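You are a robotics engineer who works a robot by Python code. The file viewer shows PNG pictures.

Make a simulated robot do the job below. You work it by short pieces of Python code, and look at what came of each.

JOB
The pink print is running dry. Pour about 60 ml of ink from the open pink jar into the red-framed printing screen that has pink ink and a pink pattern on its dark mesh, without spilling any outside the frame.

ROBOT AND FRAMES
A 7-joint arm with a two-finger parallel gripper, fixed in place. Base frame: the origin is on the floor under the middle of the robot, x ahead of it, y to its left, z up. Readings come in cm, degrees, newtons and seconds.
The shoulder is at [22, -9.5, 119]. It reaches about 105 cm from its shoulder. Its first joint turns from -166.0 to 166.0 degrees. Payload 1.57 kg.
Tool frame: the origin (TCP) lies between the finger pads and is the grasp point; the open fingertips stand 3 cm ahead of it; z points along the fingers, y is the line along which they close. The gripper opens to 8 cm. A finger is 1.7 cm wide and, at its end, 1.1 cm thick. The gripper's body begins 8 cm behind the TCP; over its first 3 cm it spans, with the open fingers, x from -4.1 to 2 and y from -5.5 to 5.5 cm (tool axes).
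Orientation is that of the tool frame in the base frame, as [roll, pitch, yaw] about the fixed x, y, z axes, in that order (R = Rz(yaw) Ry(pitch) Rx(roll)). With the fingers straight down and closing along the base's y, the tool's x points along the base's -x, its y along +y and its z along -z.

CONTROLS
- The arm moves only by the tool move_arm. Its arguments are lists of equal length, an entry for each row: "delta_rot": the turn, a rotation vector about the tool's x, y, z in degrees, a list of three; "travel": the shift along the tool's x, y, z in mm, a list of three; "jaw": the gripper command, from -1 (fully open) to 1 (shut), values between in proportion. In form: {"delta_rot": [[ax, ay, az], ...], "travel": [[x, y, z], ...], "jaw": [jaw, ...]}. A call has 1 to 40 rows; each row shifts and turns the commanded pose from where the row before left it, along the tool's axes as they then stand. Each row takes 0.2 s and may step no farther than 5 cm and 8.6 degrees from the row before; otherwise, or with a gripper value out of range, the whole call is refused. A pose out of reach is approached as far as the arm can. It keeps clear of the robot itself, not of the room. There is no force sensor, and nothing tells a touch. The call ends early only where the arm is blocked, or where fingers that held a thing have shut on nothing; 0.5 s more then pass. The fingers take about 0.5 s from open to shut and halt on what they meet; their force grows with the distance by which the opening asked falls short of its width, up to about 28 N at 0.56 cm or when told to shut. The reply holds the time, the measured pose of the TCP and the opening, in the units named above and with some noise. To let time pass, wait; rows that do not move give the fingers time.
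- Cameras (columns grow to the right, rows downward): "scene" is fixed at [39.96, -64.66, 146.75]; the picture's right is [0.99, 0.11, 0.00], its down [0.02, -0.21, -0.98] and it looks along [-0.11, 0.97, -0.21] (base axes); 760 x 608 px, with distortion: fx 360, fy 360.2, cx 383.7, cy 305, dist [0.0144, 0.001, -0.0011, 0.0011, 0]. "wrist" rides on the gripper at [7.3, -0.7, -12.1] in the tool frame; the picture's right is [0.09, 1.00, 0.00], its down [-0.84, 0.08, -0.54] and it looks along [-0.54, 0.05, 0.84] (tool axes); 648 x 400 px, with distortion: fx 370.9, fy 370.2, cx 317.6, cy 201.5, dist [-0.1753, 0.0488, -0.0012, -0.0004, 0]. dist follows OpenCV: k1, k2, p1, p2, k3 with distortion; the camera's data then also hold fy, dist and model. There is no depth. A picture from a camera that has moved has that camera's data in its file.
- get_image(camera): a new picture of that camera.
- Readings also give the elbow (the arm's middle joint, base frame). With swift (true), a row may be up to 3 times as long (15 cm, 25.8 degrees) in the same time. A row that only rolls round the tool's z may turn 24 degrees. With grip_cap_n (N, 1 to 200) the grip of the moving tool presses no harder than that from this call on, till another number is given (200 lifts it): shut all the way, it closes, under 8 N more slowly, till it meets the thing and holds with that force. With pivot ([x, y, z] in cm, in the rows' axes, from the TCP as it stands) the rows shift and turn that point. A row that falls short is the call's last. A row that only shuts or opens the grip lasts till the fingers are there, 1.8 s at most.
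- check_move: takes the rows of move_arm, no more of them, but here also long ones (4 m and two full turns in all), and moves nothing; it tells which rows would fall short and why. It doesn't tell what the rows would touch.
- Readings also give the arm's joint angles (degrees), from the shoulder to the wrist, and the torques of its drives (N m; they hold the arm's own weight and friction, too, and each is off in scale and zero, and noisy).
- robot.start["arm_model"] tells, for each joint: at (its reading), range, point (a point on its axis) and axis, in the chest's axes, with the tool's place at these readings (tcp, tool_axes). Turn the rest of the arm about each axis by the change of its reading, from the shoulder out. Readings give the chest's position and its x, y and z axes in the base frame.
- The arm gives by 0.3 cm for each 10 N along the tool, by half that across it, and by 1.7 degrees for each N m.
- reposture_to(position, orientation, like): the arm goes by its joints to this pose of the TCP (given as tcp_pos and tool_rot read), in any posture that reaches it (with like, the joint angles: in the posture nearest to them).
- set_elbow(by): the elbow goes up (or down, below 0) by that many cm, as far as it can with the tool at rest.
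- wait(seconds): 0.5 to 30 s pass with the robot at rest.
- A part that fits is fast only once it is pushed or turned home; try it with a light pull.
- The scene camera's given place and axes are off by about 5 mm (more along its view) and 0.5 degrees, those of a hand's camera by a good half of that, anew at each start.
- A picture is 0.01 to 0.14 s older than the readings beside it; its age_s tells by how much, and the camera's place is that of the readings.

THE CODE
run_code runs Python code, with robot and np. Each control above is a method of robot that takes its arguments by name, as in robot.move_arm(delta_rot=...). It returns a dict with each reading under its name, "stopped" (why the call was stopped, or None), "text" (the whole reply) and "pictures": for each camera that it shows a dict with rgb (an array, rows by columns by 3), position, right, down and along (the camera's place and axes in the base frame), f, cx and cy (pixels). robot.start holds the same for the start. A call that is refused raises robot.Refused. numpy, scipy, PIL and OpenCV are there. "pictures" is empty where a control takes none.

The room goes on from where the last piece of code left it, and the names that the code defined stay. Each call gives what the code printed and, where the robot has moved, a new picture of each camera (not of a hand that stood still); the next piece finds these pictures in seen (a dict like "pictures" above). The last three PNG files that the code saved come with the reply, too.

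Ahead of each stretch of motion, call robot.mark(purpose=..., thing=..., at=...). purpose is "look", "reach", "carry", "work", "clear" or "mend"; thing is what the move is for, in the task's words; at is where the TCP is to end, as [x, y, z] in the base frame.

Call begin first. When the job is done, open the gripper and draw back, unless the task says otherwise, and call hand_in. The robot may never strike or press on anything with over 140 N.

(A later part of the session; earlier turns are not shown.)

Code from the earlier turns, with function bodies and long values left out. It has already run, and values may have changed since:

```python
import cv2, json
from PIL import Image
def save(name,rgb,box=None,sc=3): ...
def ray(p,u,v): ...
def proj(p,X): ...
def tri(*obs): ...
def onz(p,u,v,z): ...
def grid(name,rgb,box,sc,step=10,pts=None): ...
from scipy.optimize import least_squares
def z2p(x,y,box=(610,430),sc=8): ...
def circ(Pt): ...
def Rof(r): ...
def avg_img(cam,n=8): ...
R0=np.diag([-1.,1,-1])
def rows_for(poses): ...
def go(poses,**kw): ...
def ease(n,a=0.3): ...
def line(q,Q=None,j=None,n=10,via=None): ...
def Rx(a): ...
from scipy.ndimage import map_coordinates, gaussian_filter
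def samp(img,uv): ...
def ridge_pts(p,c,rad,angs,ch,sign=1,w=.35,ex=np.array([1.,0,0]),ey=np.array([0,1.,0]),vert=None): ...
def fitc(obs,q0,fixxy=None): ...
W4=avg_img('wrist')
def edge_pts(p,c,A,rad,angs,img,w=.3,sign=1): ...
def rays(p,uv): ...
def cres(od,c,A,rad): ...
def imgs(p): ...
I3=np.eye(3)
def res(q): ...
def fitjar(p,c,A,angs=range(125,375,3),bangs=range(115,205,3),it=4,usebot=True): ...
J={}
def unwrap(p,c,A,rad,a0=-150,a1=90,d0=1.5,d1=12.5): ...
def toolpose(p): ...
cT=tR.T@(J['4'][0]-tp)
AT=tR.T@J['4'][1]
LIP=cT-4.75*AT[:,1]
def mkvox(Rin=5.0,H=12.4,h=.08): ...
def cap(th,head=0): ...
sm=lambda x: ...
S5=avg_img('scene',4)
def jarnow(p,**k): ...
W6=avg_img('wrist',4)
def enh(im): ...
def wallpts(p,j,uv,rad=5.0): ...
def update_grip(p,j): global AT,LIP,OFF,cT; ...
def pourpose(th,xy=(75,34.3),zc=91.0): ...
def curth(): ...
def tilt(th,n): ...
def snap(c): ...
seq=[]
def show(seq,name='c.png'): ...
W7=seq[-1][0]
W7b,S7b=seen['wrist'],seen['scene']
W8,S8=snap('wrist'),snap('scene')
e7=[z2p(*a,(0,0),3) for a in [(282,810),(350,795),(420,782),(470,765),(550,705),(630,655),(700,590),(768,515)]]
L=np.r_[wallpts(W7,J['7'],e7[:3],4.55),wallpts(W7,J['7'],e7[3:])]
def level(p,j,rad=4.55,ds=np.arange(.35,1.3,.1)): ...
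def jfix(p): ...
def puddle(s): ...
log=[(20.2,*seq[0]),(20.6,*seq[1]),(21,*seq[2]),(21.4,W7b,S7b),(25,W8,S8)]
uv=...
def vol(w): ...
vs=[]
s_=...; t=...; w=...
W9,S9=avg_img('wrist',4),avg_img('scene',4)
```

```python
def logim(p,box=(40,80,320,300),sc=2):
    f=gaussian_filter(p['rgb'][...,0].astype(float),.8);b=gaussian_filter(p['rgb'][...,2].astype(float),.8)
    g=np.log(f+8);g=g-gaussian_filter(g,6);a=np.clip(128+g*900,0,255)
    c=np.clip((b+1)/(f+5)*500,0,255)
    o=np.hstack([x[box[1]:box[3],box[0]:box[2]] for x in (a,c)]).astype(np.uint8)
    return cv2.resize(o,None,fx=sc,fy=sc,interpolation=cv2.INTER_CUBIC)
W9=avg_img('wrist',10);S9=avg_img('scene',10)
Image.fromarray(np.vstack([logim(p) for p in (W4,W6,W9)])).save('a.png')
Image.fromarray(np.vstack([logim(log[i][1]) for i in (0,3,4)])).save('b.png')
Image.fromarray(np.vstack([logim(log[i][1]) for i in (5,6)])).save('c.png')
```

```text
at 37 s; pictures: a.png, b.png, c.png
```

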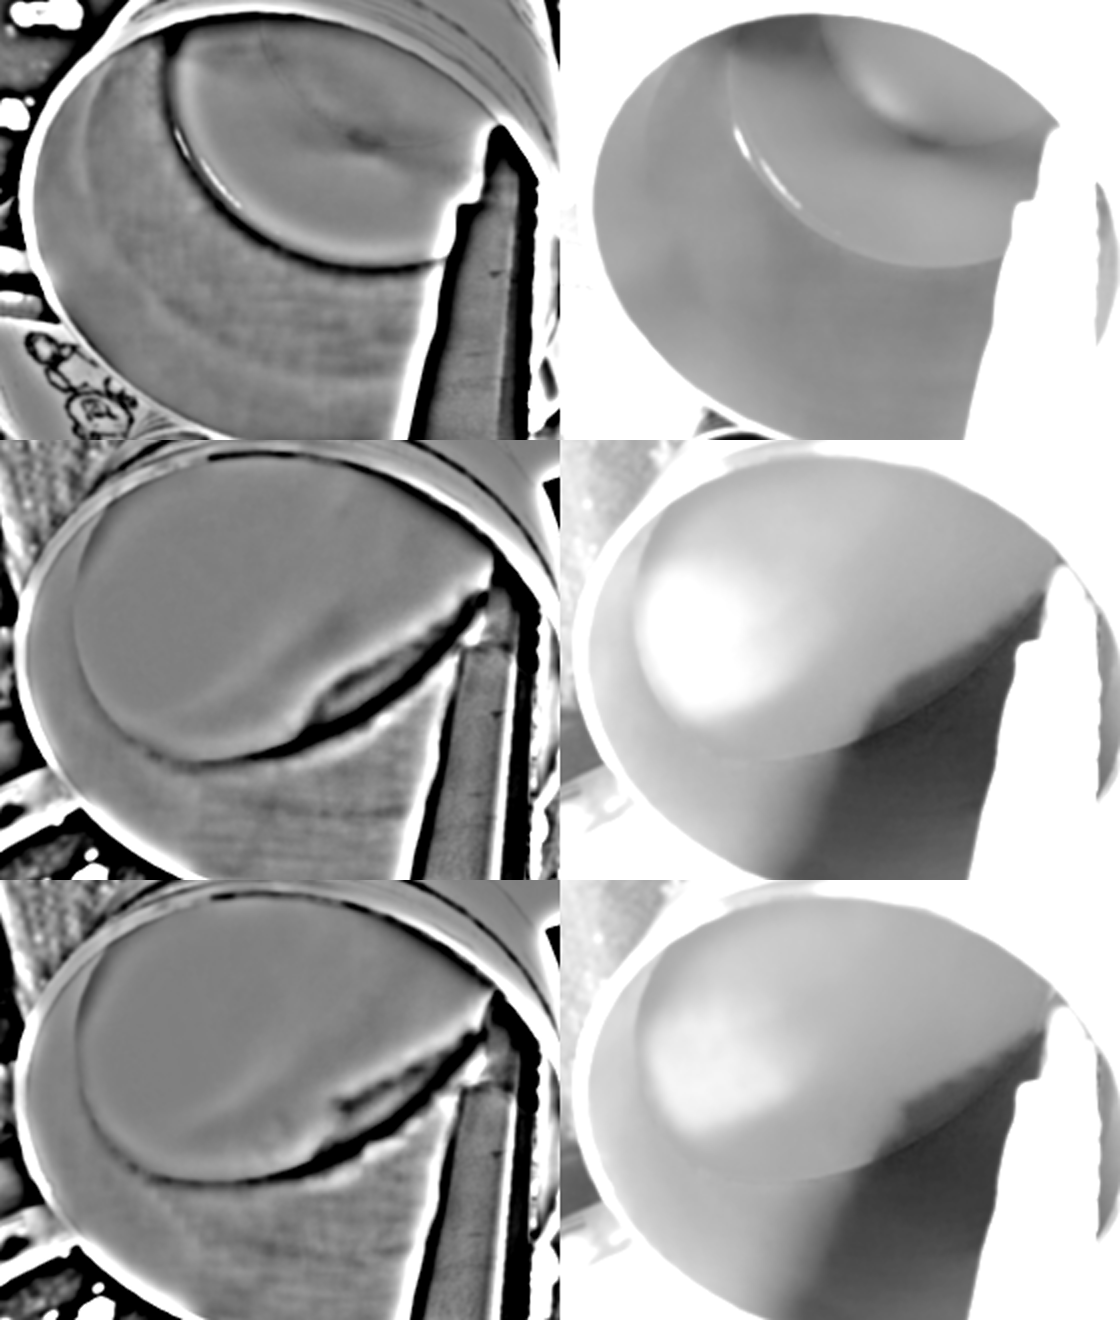

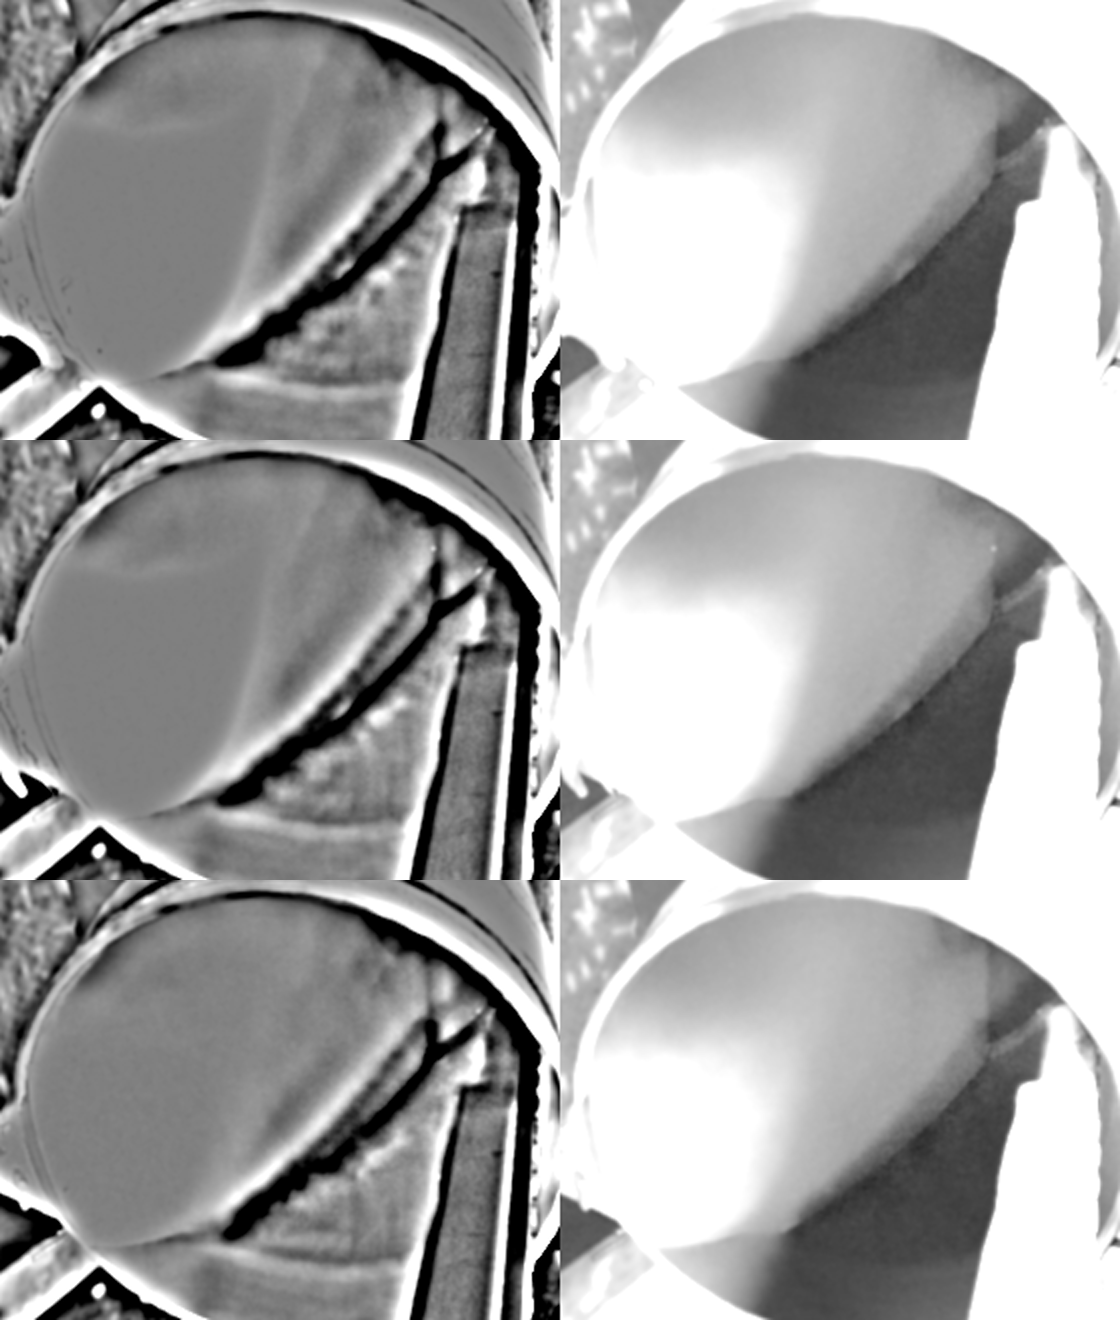

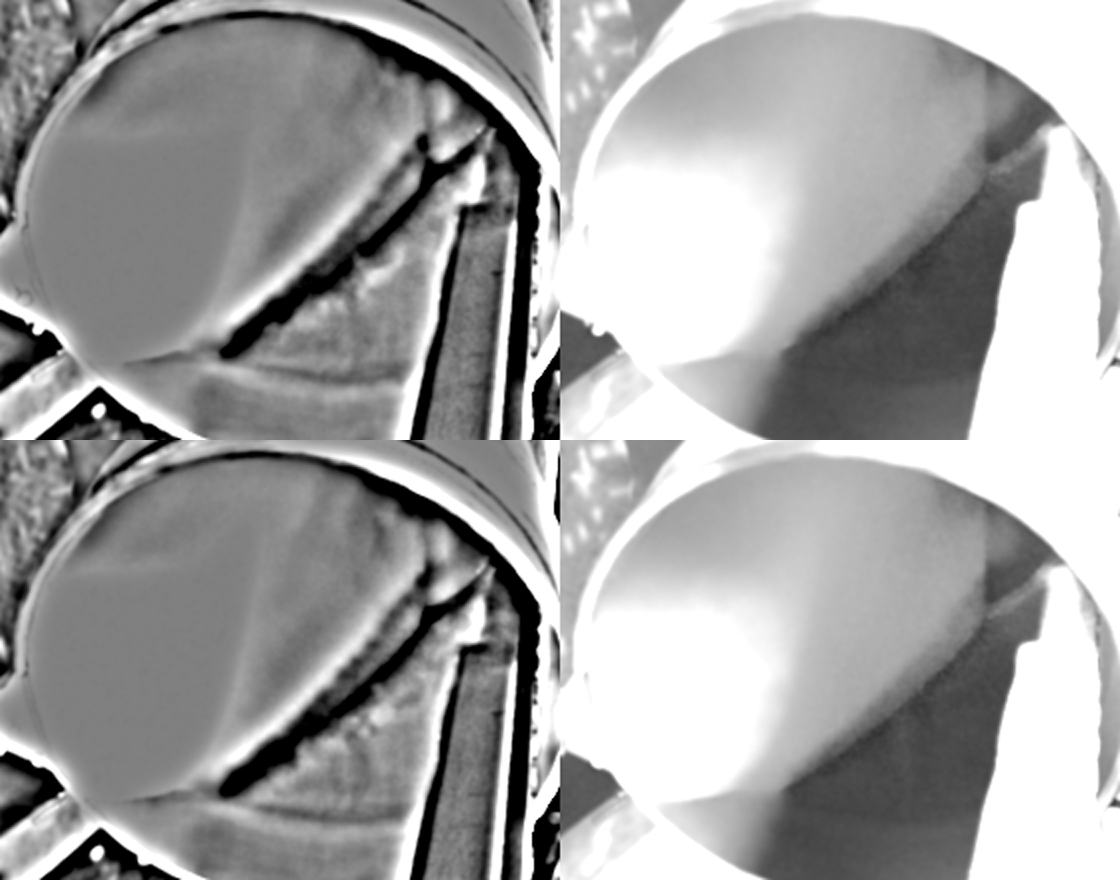

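```python
def ratio(p,s=.8):
    f=gaussian_filter(p['rgb'][...,0].astype(float),s);b=gaussian_filter(p['rgb'][...,2].astype(float),s);return (b+1)/(f+5)
def edges_near(img,poly,w=4,n=40,sign=-1):
    poly=np.array(poly,float);t=np.r_[0,np.cumsum(np.linalg.norm(np.diff(poly,axis=0),axis=1))]
    from scipy.interpolate import CubicSpline
    cs=CubicSpline(t,poly);out=[]
    for x in np.linspace(0,t[-1],n):
        c=cs(x);d=cs(x,1);d/=np.linalg.norm(d);nr=np.array([-d[1],d[0]]);k=np.linspace(-w,w,81)
        g=sum(sign*np.gradient(map_coordinates(img,[(c[1]+m*d[1]+k*nr[1]),(c[0]+m*d[0]+k*nr[0])],order=3,prefilter=False)) for m in (-2,-1,0,1,2))
        i=g.argmax()
        if 2<i<78: out.append(c+k[i]*nr)
    return np.array(out)
cv=lambda pts,row:[(40+(x%560)/2-.25,80+(y-440*row)/2-.25) for x,y in pts]
E6=edges_near(ratio(W6),cv([(745,762),(800,757),(860,739),(920,705),(980,657),(1025,612)],1))
E9=edges_near(ratio(W9),cv([(730,1181),(790,1184),(860,1167),(920,1137),(980,1095),(1025,1052)],2))
E4=edges_near(ratio(W4),cv([(765,185),(810,230),(870,260),(930,268),(990,262)],0))
def jcam(p,ref,jr):
    Ma=np.stack([p[k] for k in('right','down','along')],1);Mb=np.stack([ref[k] for k in('right','down','along')],1);M=Ma@np.linalg.inv(Mb)
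    return p['position']+M@(jr[0]-ref['position']),M@jr[1]
for rad in (4.8,4.9,5.0,5.1):
    print('rad',rad)
    for nm,p,j,E in (('4',W4,J['4'],E4),('6',W6,J['6'],E6),('9',W9,J['9'],E9)):
        L=wallpts(p,j,E,rad);co=np.polyfit(L[:,1],L[:,2],1);z=L@j[1][2]
        print(' ',nm,'axis depth %.2f slope %.1f (jar %.1f) rms %.3f'%(-co[1],np.degrees(np.arctan(-co[0])),np.degrees(np.arctan2(j[1][2,1],j[1][2,2])),np.std(np.polyval(co,L[:,1])-L[:,2])),'level-depth %.2f sd %.3f'%(-z.mean()/j[1][2,2],z.std()))
EW=[]
for t,w,s_ in log:
    j=jcam(w,W9,J['9']);im=ratio(w)
    Eb=edges_near(im,[(255,158),(255,148),(254.5,135)],6,12);Ew=edges_near(im,cv([(835,325),(890,282),(940,233),(975,198)],0),7,25)
    o,d=rays(w,Eb);o=j[1].T@(o-j[0]);d=d@j[1];Lb=o+d*((-12.4-o[2])/d[:,2])[:,None];Lw=wallpts(w,j,Ew,5.0)
    print(t,'tilt %.2f'%np.degrees(np.arccos(j[1][2,2])),'neck %.3f'%np.median(level(w,j)[0]),'wall %.3f'%np.median((Lw+[0,4.55,0])@j[1][2]),'floor %.3f'%np.median((Lb+[0,4.55,0])@j[1][2]),np.median(Eb[:,0]));EW.append(np.r_[Eb,Ew])
def pud2(s,r0,z=85.9):
    img=gaussian_filter(s['rgb'][...,0].astype(float)+s['rgb'][...,2]-s['rgb'][...,1],.4);c=np.array([75,33.3,z])
    for k in range(3):
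        e=edge_pts(s,c,I3,r0,list(range(-40,130,5))+list(range(215,245,5)),img,1.0 if k==0 else .6,-1)
        Pt=np.array([onz(s,*a,z) for a in e]);f=least_squares(lambda q:np.hypot(Pt[:,0]-q[0],Pt[:,1]-q[1])-q[2],[*c[:2],r0],loss='cauchy',f_scale=.1);c[:2]=f.x[:2];r0=f.x[2]
    return f.x,np.pi*r0**2
for (t,w,s_),r0 in zip(log+[(37,W9,S9)],(2.3,2.6,2.9,3.1,4.8,5.2,5.3,5.3)): print(t,*pud2(s_,r0))
grid('a.png',W6['rgb'],(40,80,320,300),4,20,E6);grid('b.png',W9['rgb'],(40,80,320,300),4,20,E9)
Image.fromarray(np.vstack([np.hstack([cv2.resize(x['rgb'][415:460,510:570],None,fx=5,fy=5,interpolation=cv2.INTER_CUBIC) for x in row]) for row in ([l[2] for l in log[:4]],[l[2] for l in log[4:]]+[S9])])).save('c.png')
```

```text
rad 4.8
  4 axis depth 7.15 slope -0.2 (jar -3.9) rms 0.016 level-depth 7.07 sd 0.104
  6 axis depth 7.23 slope 50.7 (jar 50.2) rms 0.203 level-depth 7.24 sd 0.132
  9 axis depth 7.73 slope 49.6 (jar 48.3) rms 0.136 level-depth 7.73 sd 0.111
rad 4.9
  4 axis depth 7.30 slope 0.0 (jar -3.9) rms 0.012 level-depth 7.21 sd 0.111
  6 axis depth 7.41 slope 50.8 (jar 50.2) rms 0.206 level-depth 7.42 sd 0.135
  9 axis depth 7.91 slope 49.6 (jar 48.3) rms 0.136 level-depth 7.90 sd 0.113
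rad 5.0
  4 axis depth 7.45 slope 0.2 (jar -3.9) rms 0.009 level-depth 7.35 sd 0.118
  6 axis depth 7.58 slope 50.9 (jar 50.2) rms 0.209 level-depth 7.59 sd 0.139
  9 axis depth 8.09 slope 49.7 (jar 48.3) rms 0.136 level-depth 8.08 sd 0.115
rad 5.1
  4 axis depth 7.59 slope 0.4 (jar -3.9) rms 0.008 level-depth 7.49 sd 0.124
  6 axis depth 7.76 slope 51.1 (jar 50.2) rms 0.213 level-depth 7.76 sd 0.143
  9 axis depth 8.26 slope 49.8 (jar 48.3) rms 0.136 level-depth 8.25 sd 0.118
20.2 tilt 63.59 neck 0.602 wall 0.536 floor 0.533 257.60056823678156
20.6 tilt 63.58 neck 0.581 wall 0.527 floor 0.497 256.9701826377901
21 tilt 63.57 neck 0.562 wall 0.494 floor 0.429 255.90730609133618
21.4 tilt 63.57 neck 0.542 wall 0.479 floor 0.446 256.1802344808601
25 tilt 63.59 neck 0.367 wall 0.296 floor 0.275 253.23338641546644
28.9 tilt 63.59 neck 0.308 wall 0.247 floor 0.194 251.87054753401455
None tilt 64.61 neck 0.315 wall 0.376 floor 0.450 251.9190460445913
20.2 [75.15 33.47  2.34] 17.171976218886382
20.6 [75.11 33.55  2.75] 23.69893573761165
21 [75.06 33.61  3.01] 28.478998481695363
21.4 [75.1  33.62  3.09] 29.982122893861824
25 [74.97 33.66  4.84] 73.64074386754442
28.9 [75.55 33.91  4.83] 73.31465160390398
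None [75.37 33.78  5.16] 83.70524171331168
37 [75.2  33.63  5.21] 85.32516059523319
at 37 s; pictures: a.png, b.png, c.png
```

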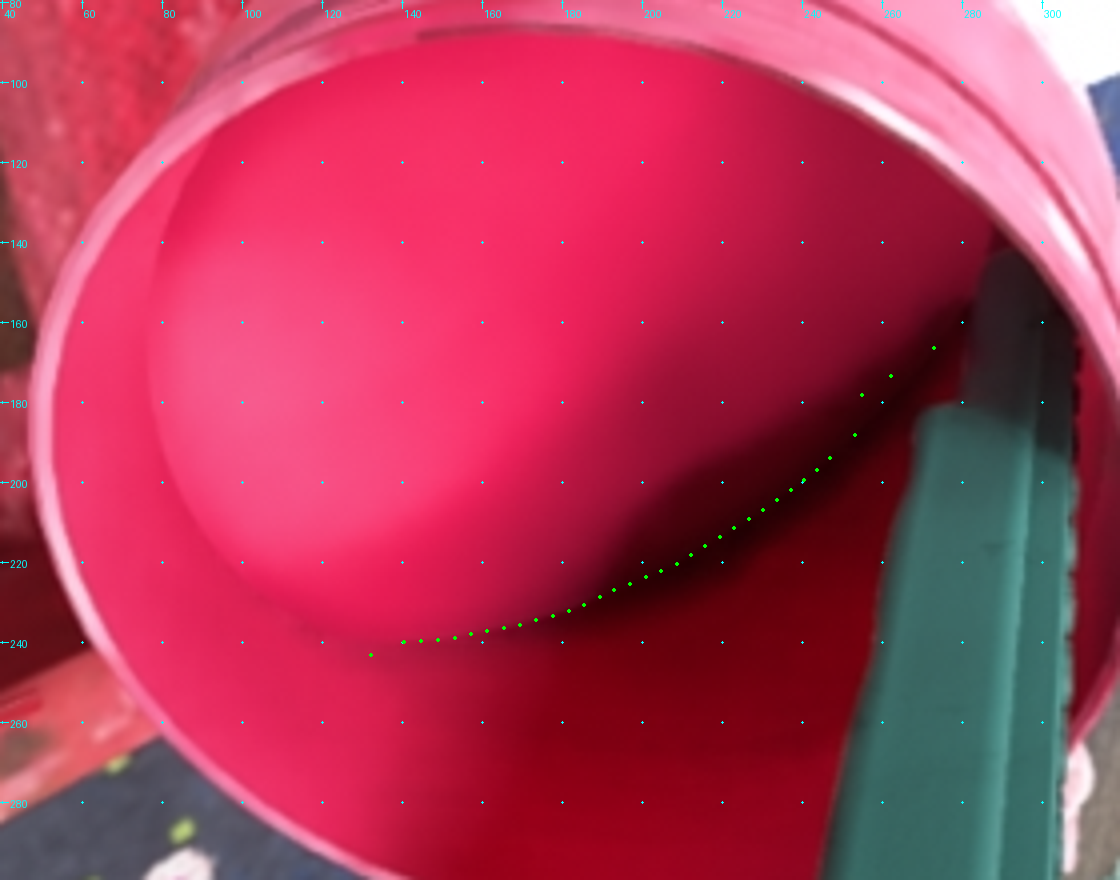

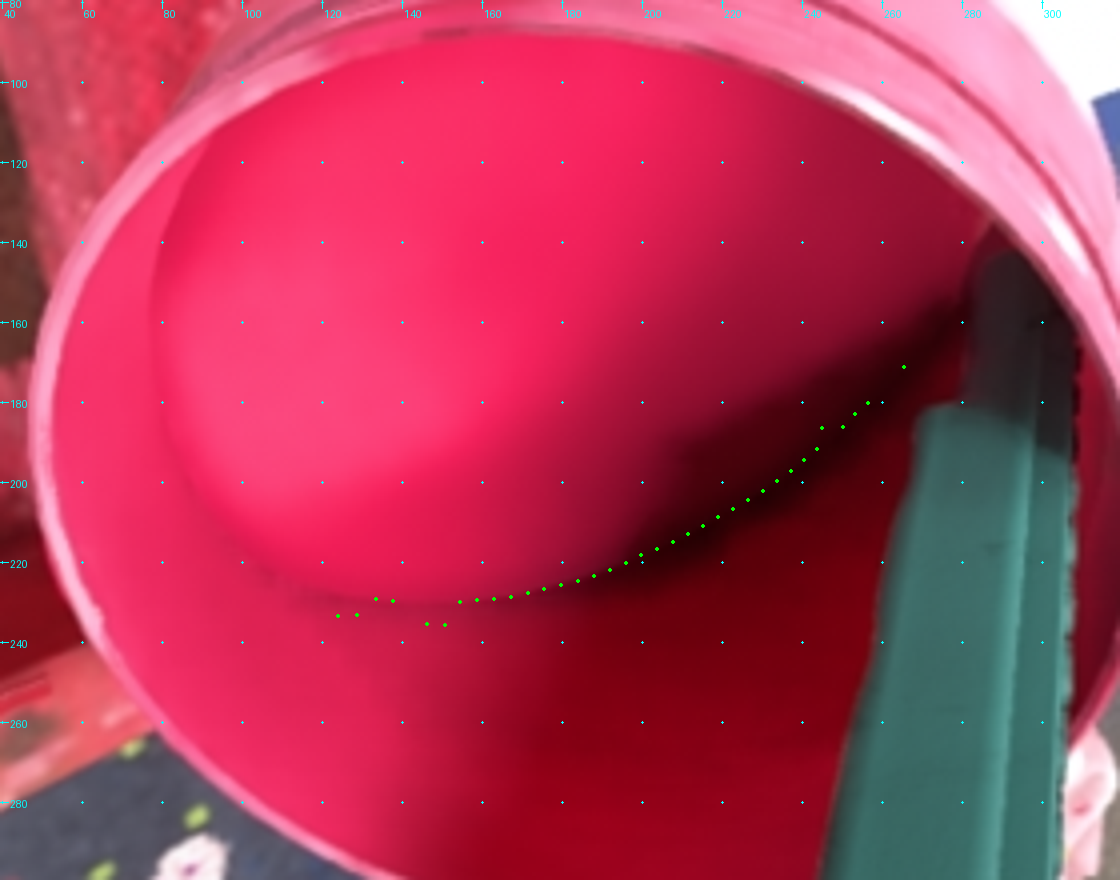

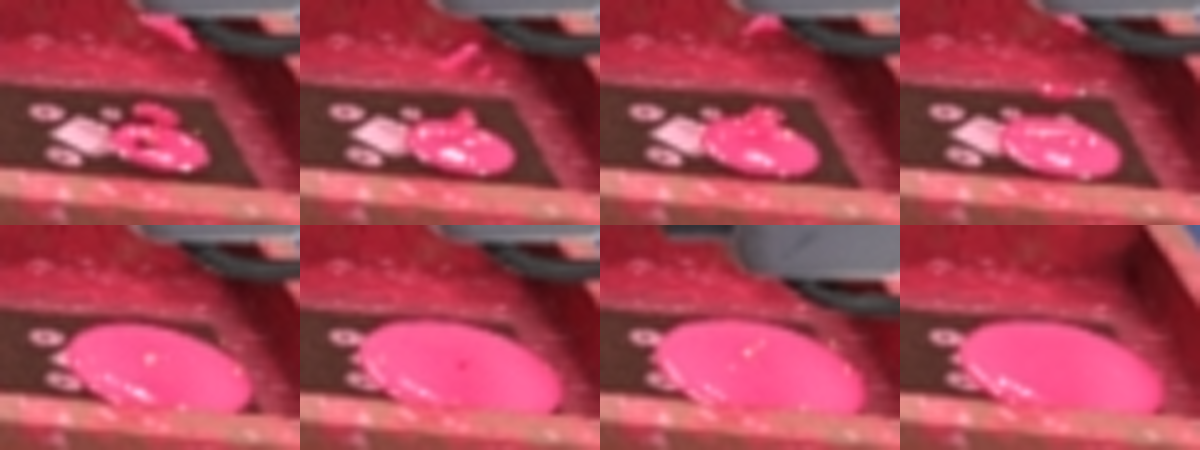

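```python
# 2-D weight table for quick volumes
yy=np.arange(-5,5,.02)+.01;dd_=np.arange(0,12.4,.02)+.01;YY,DD=np.meshgrid(yy,dd_)
RR=np.interp(DD,[0,2.1,2.8,11.9,12.4],[4.55,4.55,5,5,4.6]);WT=2*np.sqrt(np.maximum(RR**2-YY**2,0))*.02*.02
def vplane(m,b): return (WT*np.clip((m*DD+b-YY)/.02+.5,0,1)).sum()   # surface: y = m*depth+b
def robfit(L):
    f=least_squares(lambda q:q[0]*-L[:,2]+q[1]-L[:,1],[.6,-4],loss='soft_l1',f_scale=.02);return f.x
for nm,p,j,E in (('6',W6,J['6'],E6),('9',W9,J['9'],E9)):
    q=robfit(wallpts(p,j,E));print(nm,90-np.degrees(np.arctan(q[0])),-q[1]/q[0],vplane(*q))
def vjar(w):
    j=jcam(w,W9,J['9']);im=ratio(w)
    Ln=wallpts(w,j,level(w,j)[1],4.55)
    Eb=edges_near(im,[(251,158),(251,148),(250.5,135)],8,8);Ew=edges_near(im,cv([(830,318),(885,275),(935,228),(968,195)],0),7,12)
    o,d=rays(w,Eb);o=j[1].T@(o-j[0]);d=d@j[1];Lb=o+d*((-12.4-o[2])/d[:,2])[:,None];Lw=wallpts(w,j,Ew,5.0)
    q=robfit(np.r_[Ln,Lb,Lw]);return vplane(*q),90-np.degrees(np.arctan(q[0]))
def pud3(s):
    f=s['rgb'].astype(int);m=((f[...,0]>200)&(f[...,2]>112)&(f[...,1]<135)).astype(np.uint8);m[:426]=0;m[455:]=0;m[:,:510]=0;m[:,575:]=0
    m=cv2.morphologyEx(m,cv2.MORPH_OPEN,np.ones((3,3),np.uint8));cs=cv2.findContours(m,cv2.RETR_EXTERNAL,cv2.CHAIN_APPROX_NONE)[0];c=max(cs,key=cv2.contourArea)[:,0].astype(float)
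    c=c[c[:,1]<445.5+(c[:,0]-510)*.075];o,d=rays(s,c);X=o+d*((85.9-o[2])/d[:,2])[:,None]
    f=least_squares(lambda q:np.hypot(X[:,0]-q[0],X[:,1]-q[1])-q[2],[75,33.6,5],loss='soft_l1',f_scale=.1);return round(f.x[2]+.15,2)
for t,w,s_ in log: print(t,np.round(vjar(w),1),pud3(s_))
print(pud3(S9))
VREF=vjar(log[5][1])[0]+41.5
robot.mark(purpose='work',thing='pour the rest of the 60 ml into the red-framed screen',at=pourpose(64.7)[0].round(1).tolist())
r=go(tilt(64.7,9))
log2=[]
for i in range(3):
    t=robot.wait(seconds=.5)['time_s'];w,s_=snap('wrist'),snap('scene');log2.append((t,w,s_));v=vjar(w);print(t,'out %.1f slope %.1f'%(VREF-v[0],v[1]),np.round(vol(w),2),pud3(s_))
show([l[1:] for l in log2])
```

```text
6 49.77560758786917 7.50458304514438 382.46306290088773
9 49.09903289200165 8.071986901743498 340.8010437516247
20.2 [381.1  63.9] 1.42
20.6 [378.7  63.9] 2.36
21 [374.8  64.1] 2.76
21.4 [373.7  64. ] 2.68
25 [351.9  64. ] 4.9
28.9 [344.2  64.1] 5.33
None [342.4  64. ] 5.38
5.23
time_s: 40.3
tcp_pos: [74.7, 39.64, 104.65]
tool_rot: [107.7, -0.2, 179.9]
opening: 0.72
joint angles: [14.2, 79.1, 68.4, 98.3, 32.8, 11.9, -33.4]
joint torques: [-1.45, -28.38, 17.21, -2.09, 0.58, 0.79, 0.15]
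elbow: [64.61, -16.43, 125.52]
joints allow a turn about the tool's z of: [250.0, -220.0]
chest position: [22.15, 0.06, 118.97]
chest axes: [[1.0, 0.0, -0.0012], [0.0, 1.0, 0.0002], [0.0012, -0.0002, 1.0]]
stopped None cmd [ 74.85  39.76 104.41] roterr [ 0.01  0.2  -0.1 ]
40.9 out 44.9 slope 64.4 [58.77  0.36 64.78] 5.2
41.7 out 47.2 slope 64.5 [59.56  0.35 64.78] 5.21
42.5 out 47.8 slope 64.5 [60.44  0.34 64.78] 5.23
at 43 s; pictures: scene, wrist, c.png
```

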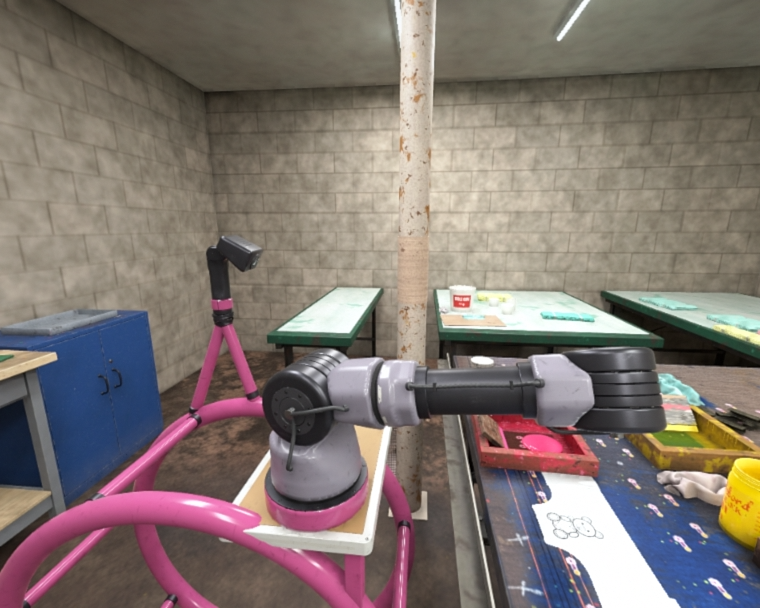

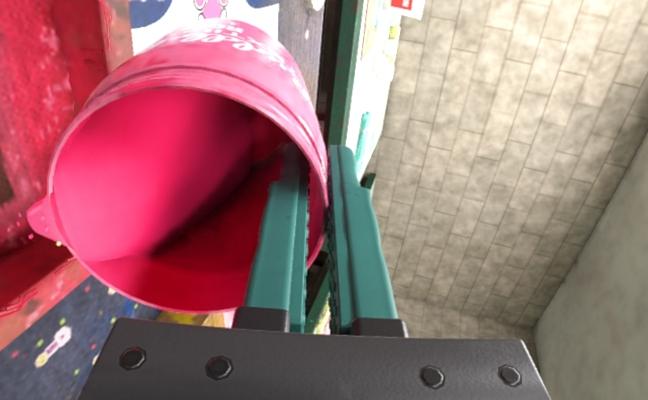

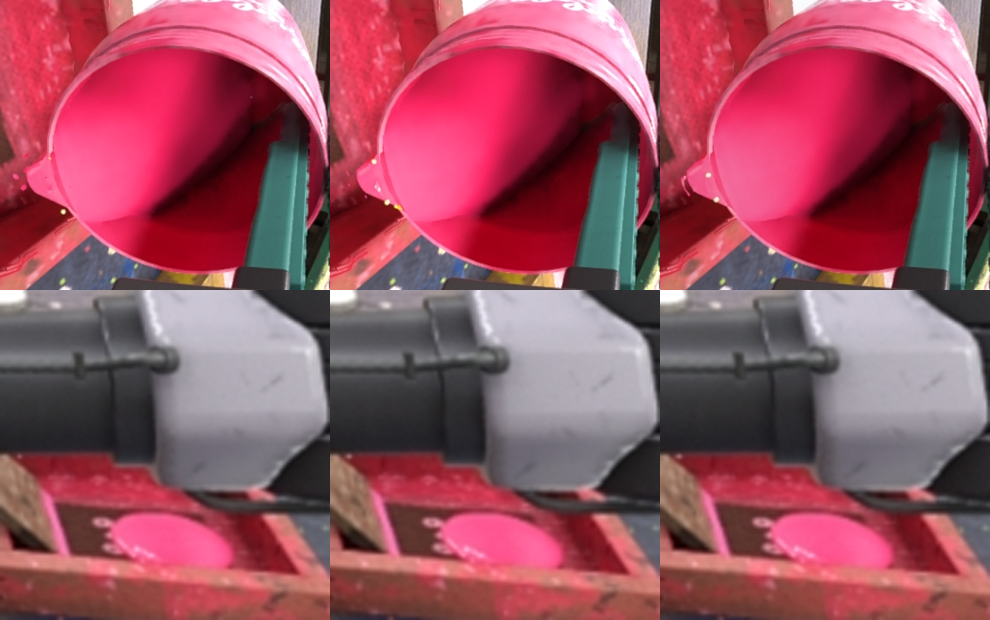

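```python
wprev=seen['wrist']
w,s_=snap('wrist'),snap('scene');log2.append((None,w,s_));v=vjar(w);print('out %.1f slope %.1f'%(VREF-v[0],v[1]),np.round(vol(w),2),pud3(s_))
Image.fromarray(np.hstack([cv2.resize(x['rgb'][150:400,0:130],None,fx=3,fy=3,interpolation=cv2.INTER_CUBIC) for x in (log[6][1],log2[2][1],wprev,w)])).save('a.png')
grid('b.png',s_['rgb'],(470,400,620,490),8)
```

```text
out 50.1 slope 64.5 [62.78  0.32 64.78] 5.2
at 47 s; pictures: a.png, b.png
```

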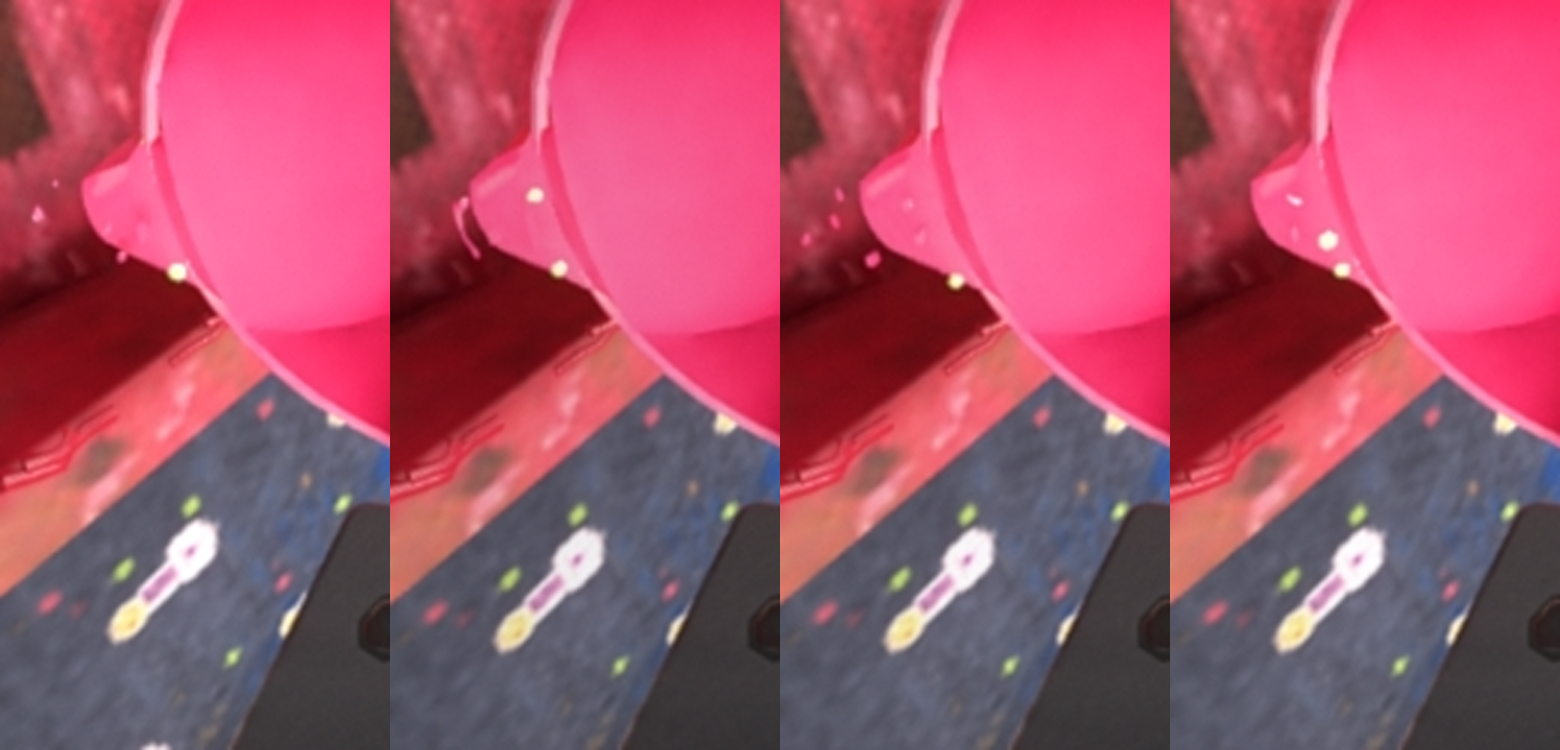

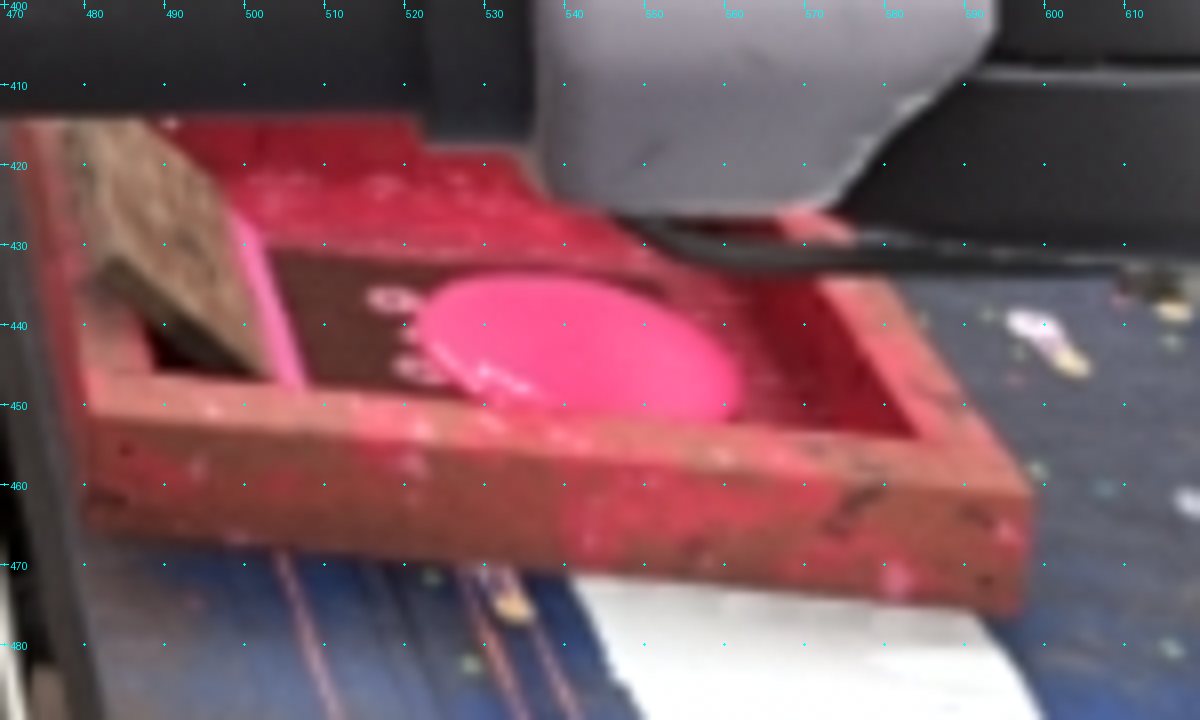

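```python
w,s_=snap('wrist'),avg_img('scene',4);log2.append((None,w,s_));v=vjar(w);print('out %.1f slope %.1f'%(VREF-v[0],v[1]),np.round(vol(w),2),pud3(s_))
rs=lambda x,b,k:cv2.resize(x['rgb'][b[1]:b[3],b[0]:b[2]],None,fx=k,fy=k,interpolation=cv2.INTER_CUBIC)
Image.fromarray(np.hstack([rs(x,(505,375,570,455),10) for x in (S5,S9)])).save('a.png')
Image.fromarray(np.vstack([np.hstack([rs(x,(512,425,570,458),11) for x in row]) for row in ((log[4][2],log[5][2]),(log[6][2],S9),(log2[0][2],s_))])).save('b.png')
Image.fromarray(np.hstack([rs(x,(0,0,220,260),3) for x in (log[0][1],w)])).save('c.png')
```

```text
out 51.1 slope 64.4 [64.75  0.31 64.79] 5.12
at 51 s; pictures: a.png, b.png, c.png
```

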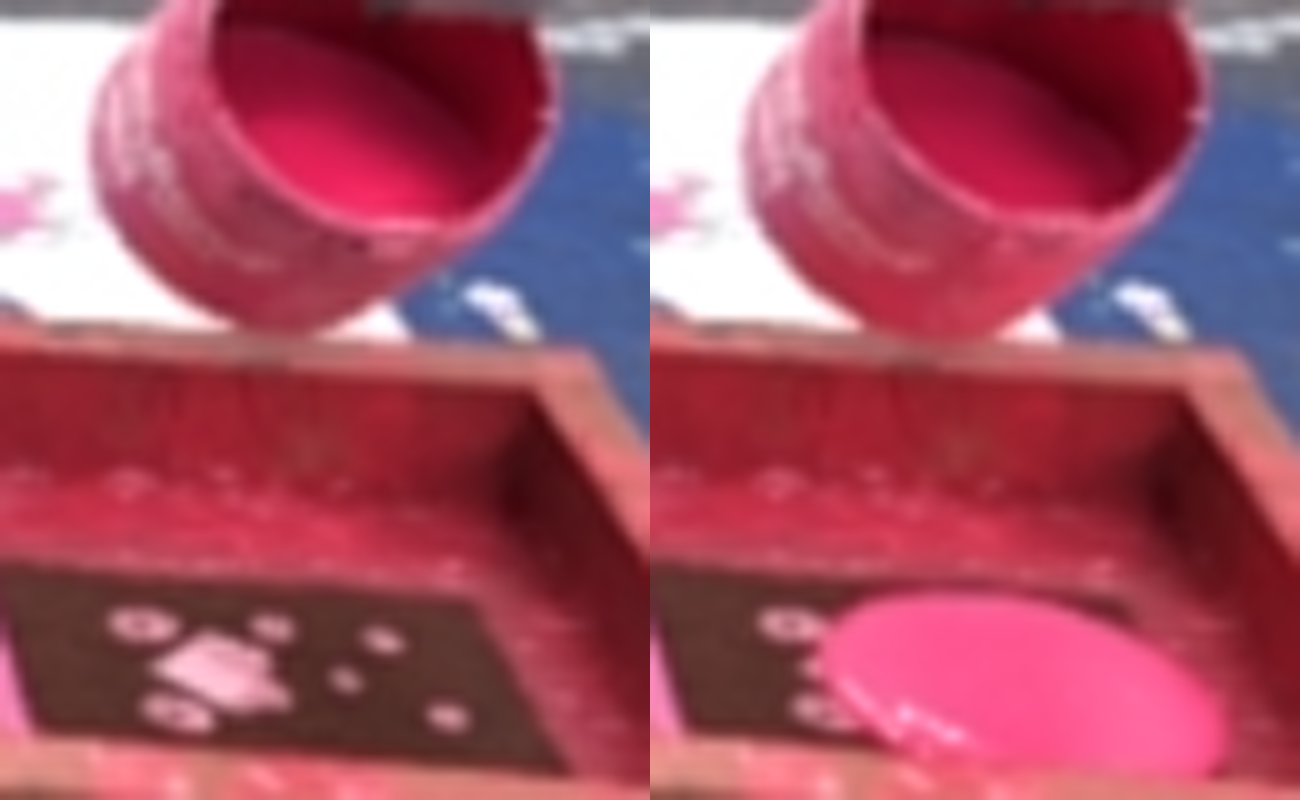

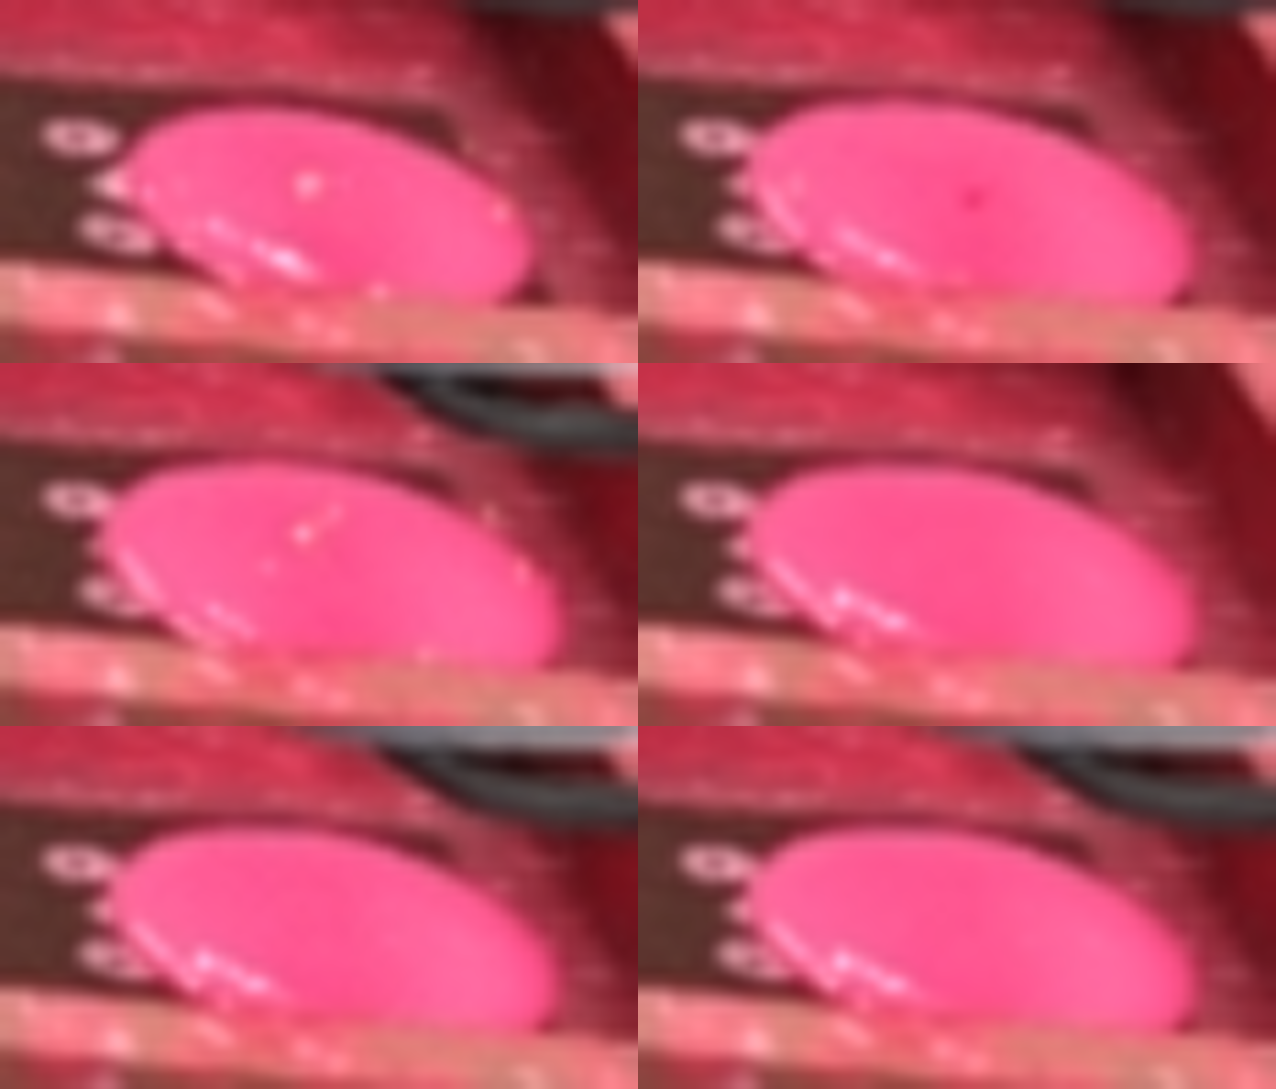

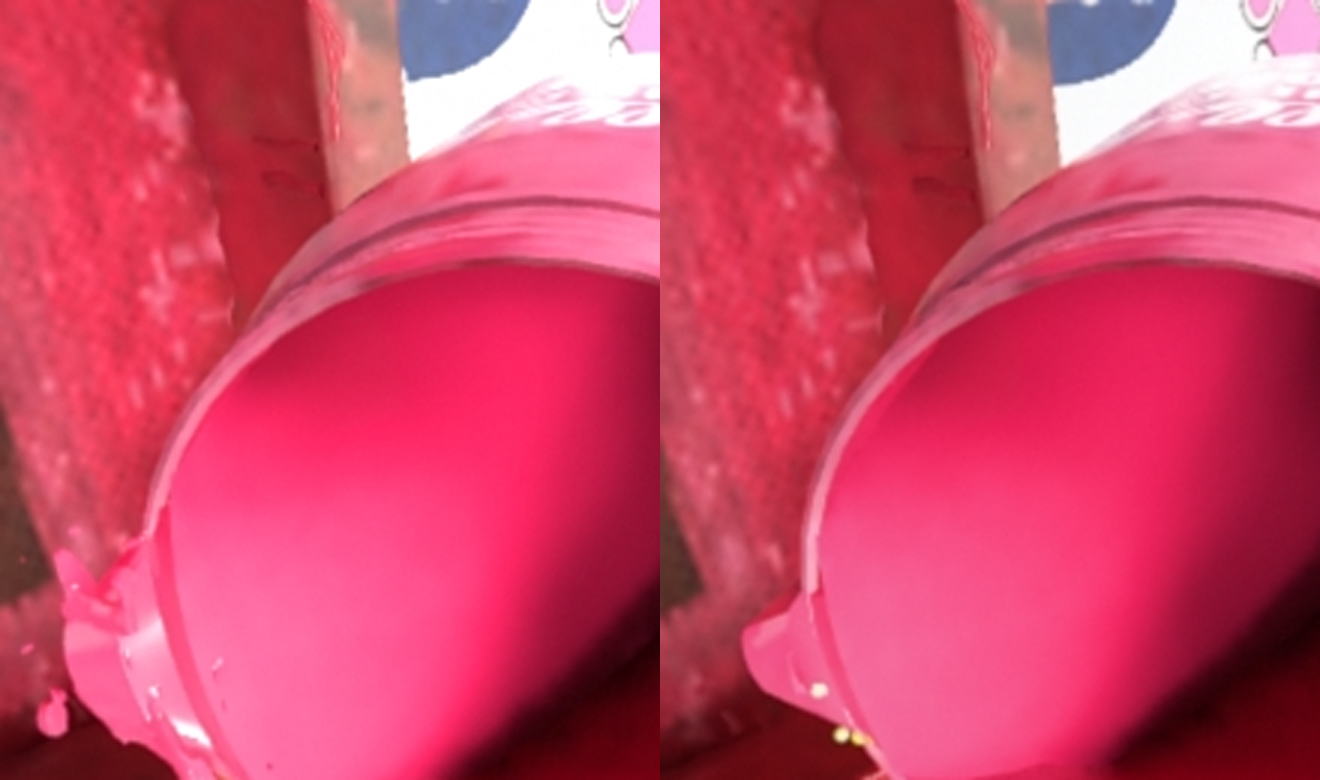

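```python
XY=(75,30.8)
def pourpose(th,xy=None,zc=91.0):
    xy=XY if xy is None else xy
    Q=Rx(th+OFF)@R0;t=np.radians(min(th,90))
    return np.array([*xy,zc+12.4*np.cos(t)+.45*np.sin(t)])-Q@LIP,Q,1.0
tgt=pourpose(64.7)[0]
robot.mark(purpose='work',thing='keep the whole pink jar over the screen',at=tgt.round(1).tolist())
r=go(line(tgt,n=8))
robot.mark(purpose='look',thing='ink stream under the pink jar',at=tgt.round(1).tolist())
r=robot.set_elbow(by=float(141-r['elbow'][2]));print(r['text'])
w,s_=snap('wrist'),snap('scene');log2.append((None,w,s_));v=vjar(w);print('out %.1f slope %.1f'%(VREF-v[0],v[1]),np.round(vol(w),2),pud3(s_))
grid('a.png',s_['rgb'],(490,365,590,465),11)
grid('b.png',w['rgb'],(0,0,360,330),3,20)
```

```text
time_s: 53.0
tcp_pos: [74.6, 35.97, 104.31]
tool_rot: [107.7, -0.2, 179.9]
opening: 0.72
joint angles: [18.4, 78.7, 68.2, 101.3, 31.6, 13.4, -34.2]
joint torques: [-0.96, -27.35, 17.15, -2.27, 0.55, 0.91, 0.12]
elbow: [63.82, -19.32, 126.32]
joints allow a turn about the tool's z of: [250.0, -220.0]
chest position: [22.15, 0.04, 118.97]
chest axes: [[1.0, 0.0, -0.0012], [0.0, 1.0, 0.0003], [0.0012, -0.0003, 1.0]]
stopped None cmd [ 74.85  36.26 104.41] roterr [ 0.01  0.2  -0.1 ]
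time_s: 54.8
tcp_pos: [74.63, 36.01, 104.3]
tool_rot: [108.0, 0.0, 179.9]
opening: 0.72
joint angles: [-3.6, 55.0, 29.4, 101.2, 77.9, 50.6, -77.4]
joint torques: [-1.78, -28.73, 8.83, -5.86, 0.79, 1.58, 0.08]
elbow: [59.6, -5.24, 141.2]
chest position: [22.15, 0.07, 118.97]
chest axes: [[1.0, -0.0002, -0.0012], [0.0002, 1.0, 0.0], [0.0012, 0.0, 1.0]]
out 51.4 slope 64.4 [61.24  0.31 64.59] 5.09
at 55 s; pictures: scene, wrist, a.png, b.png
```

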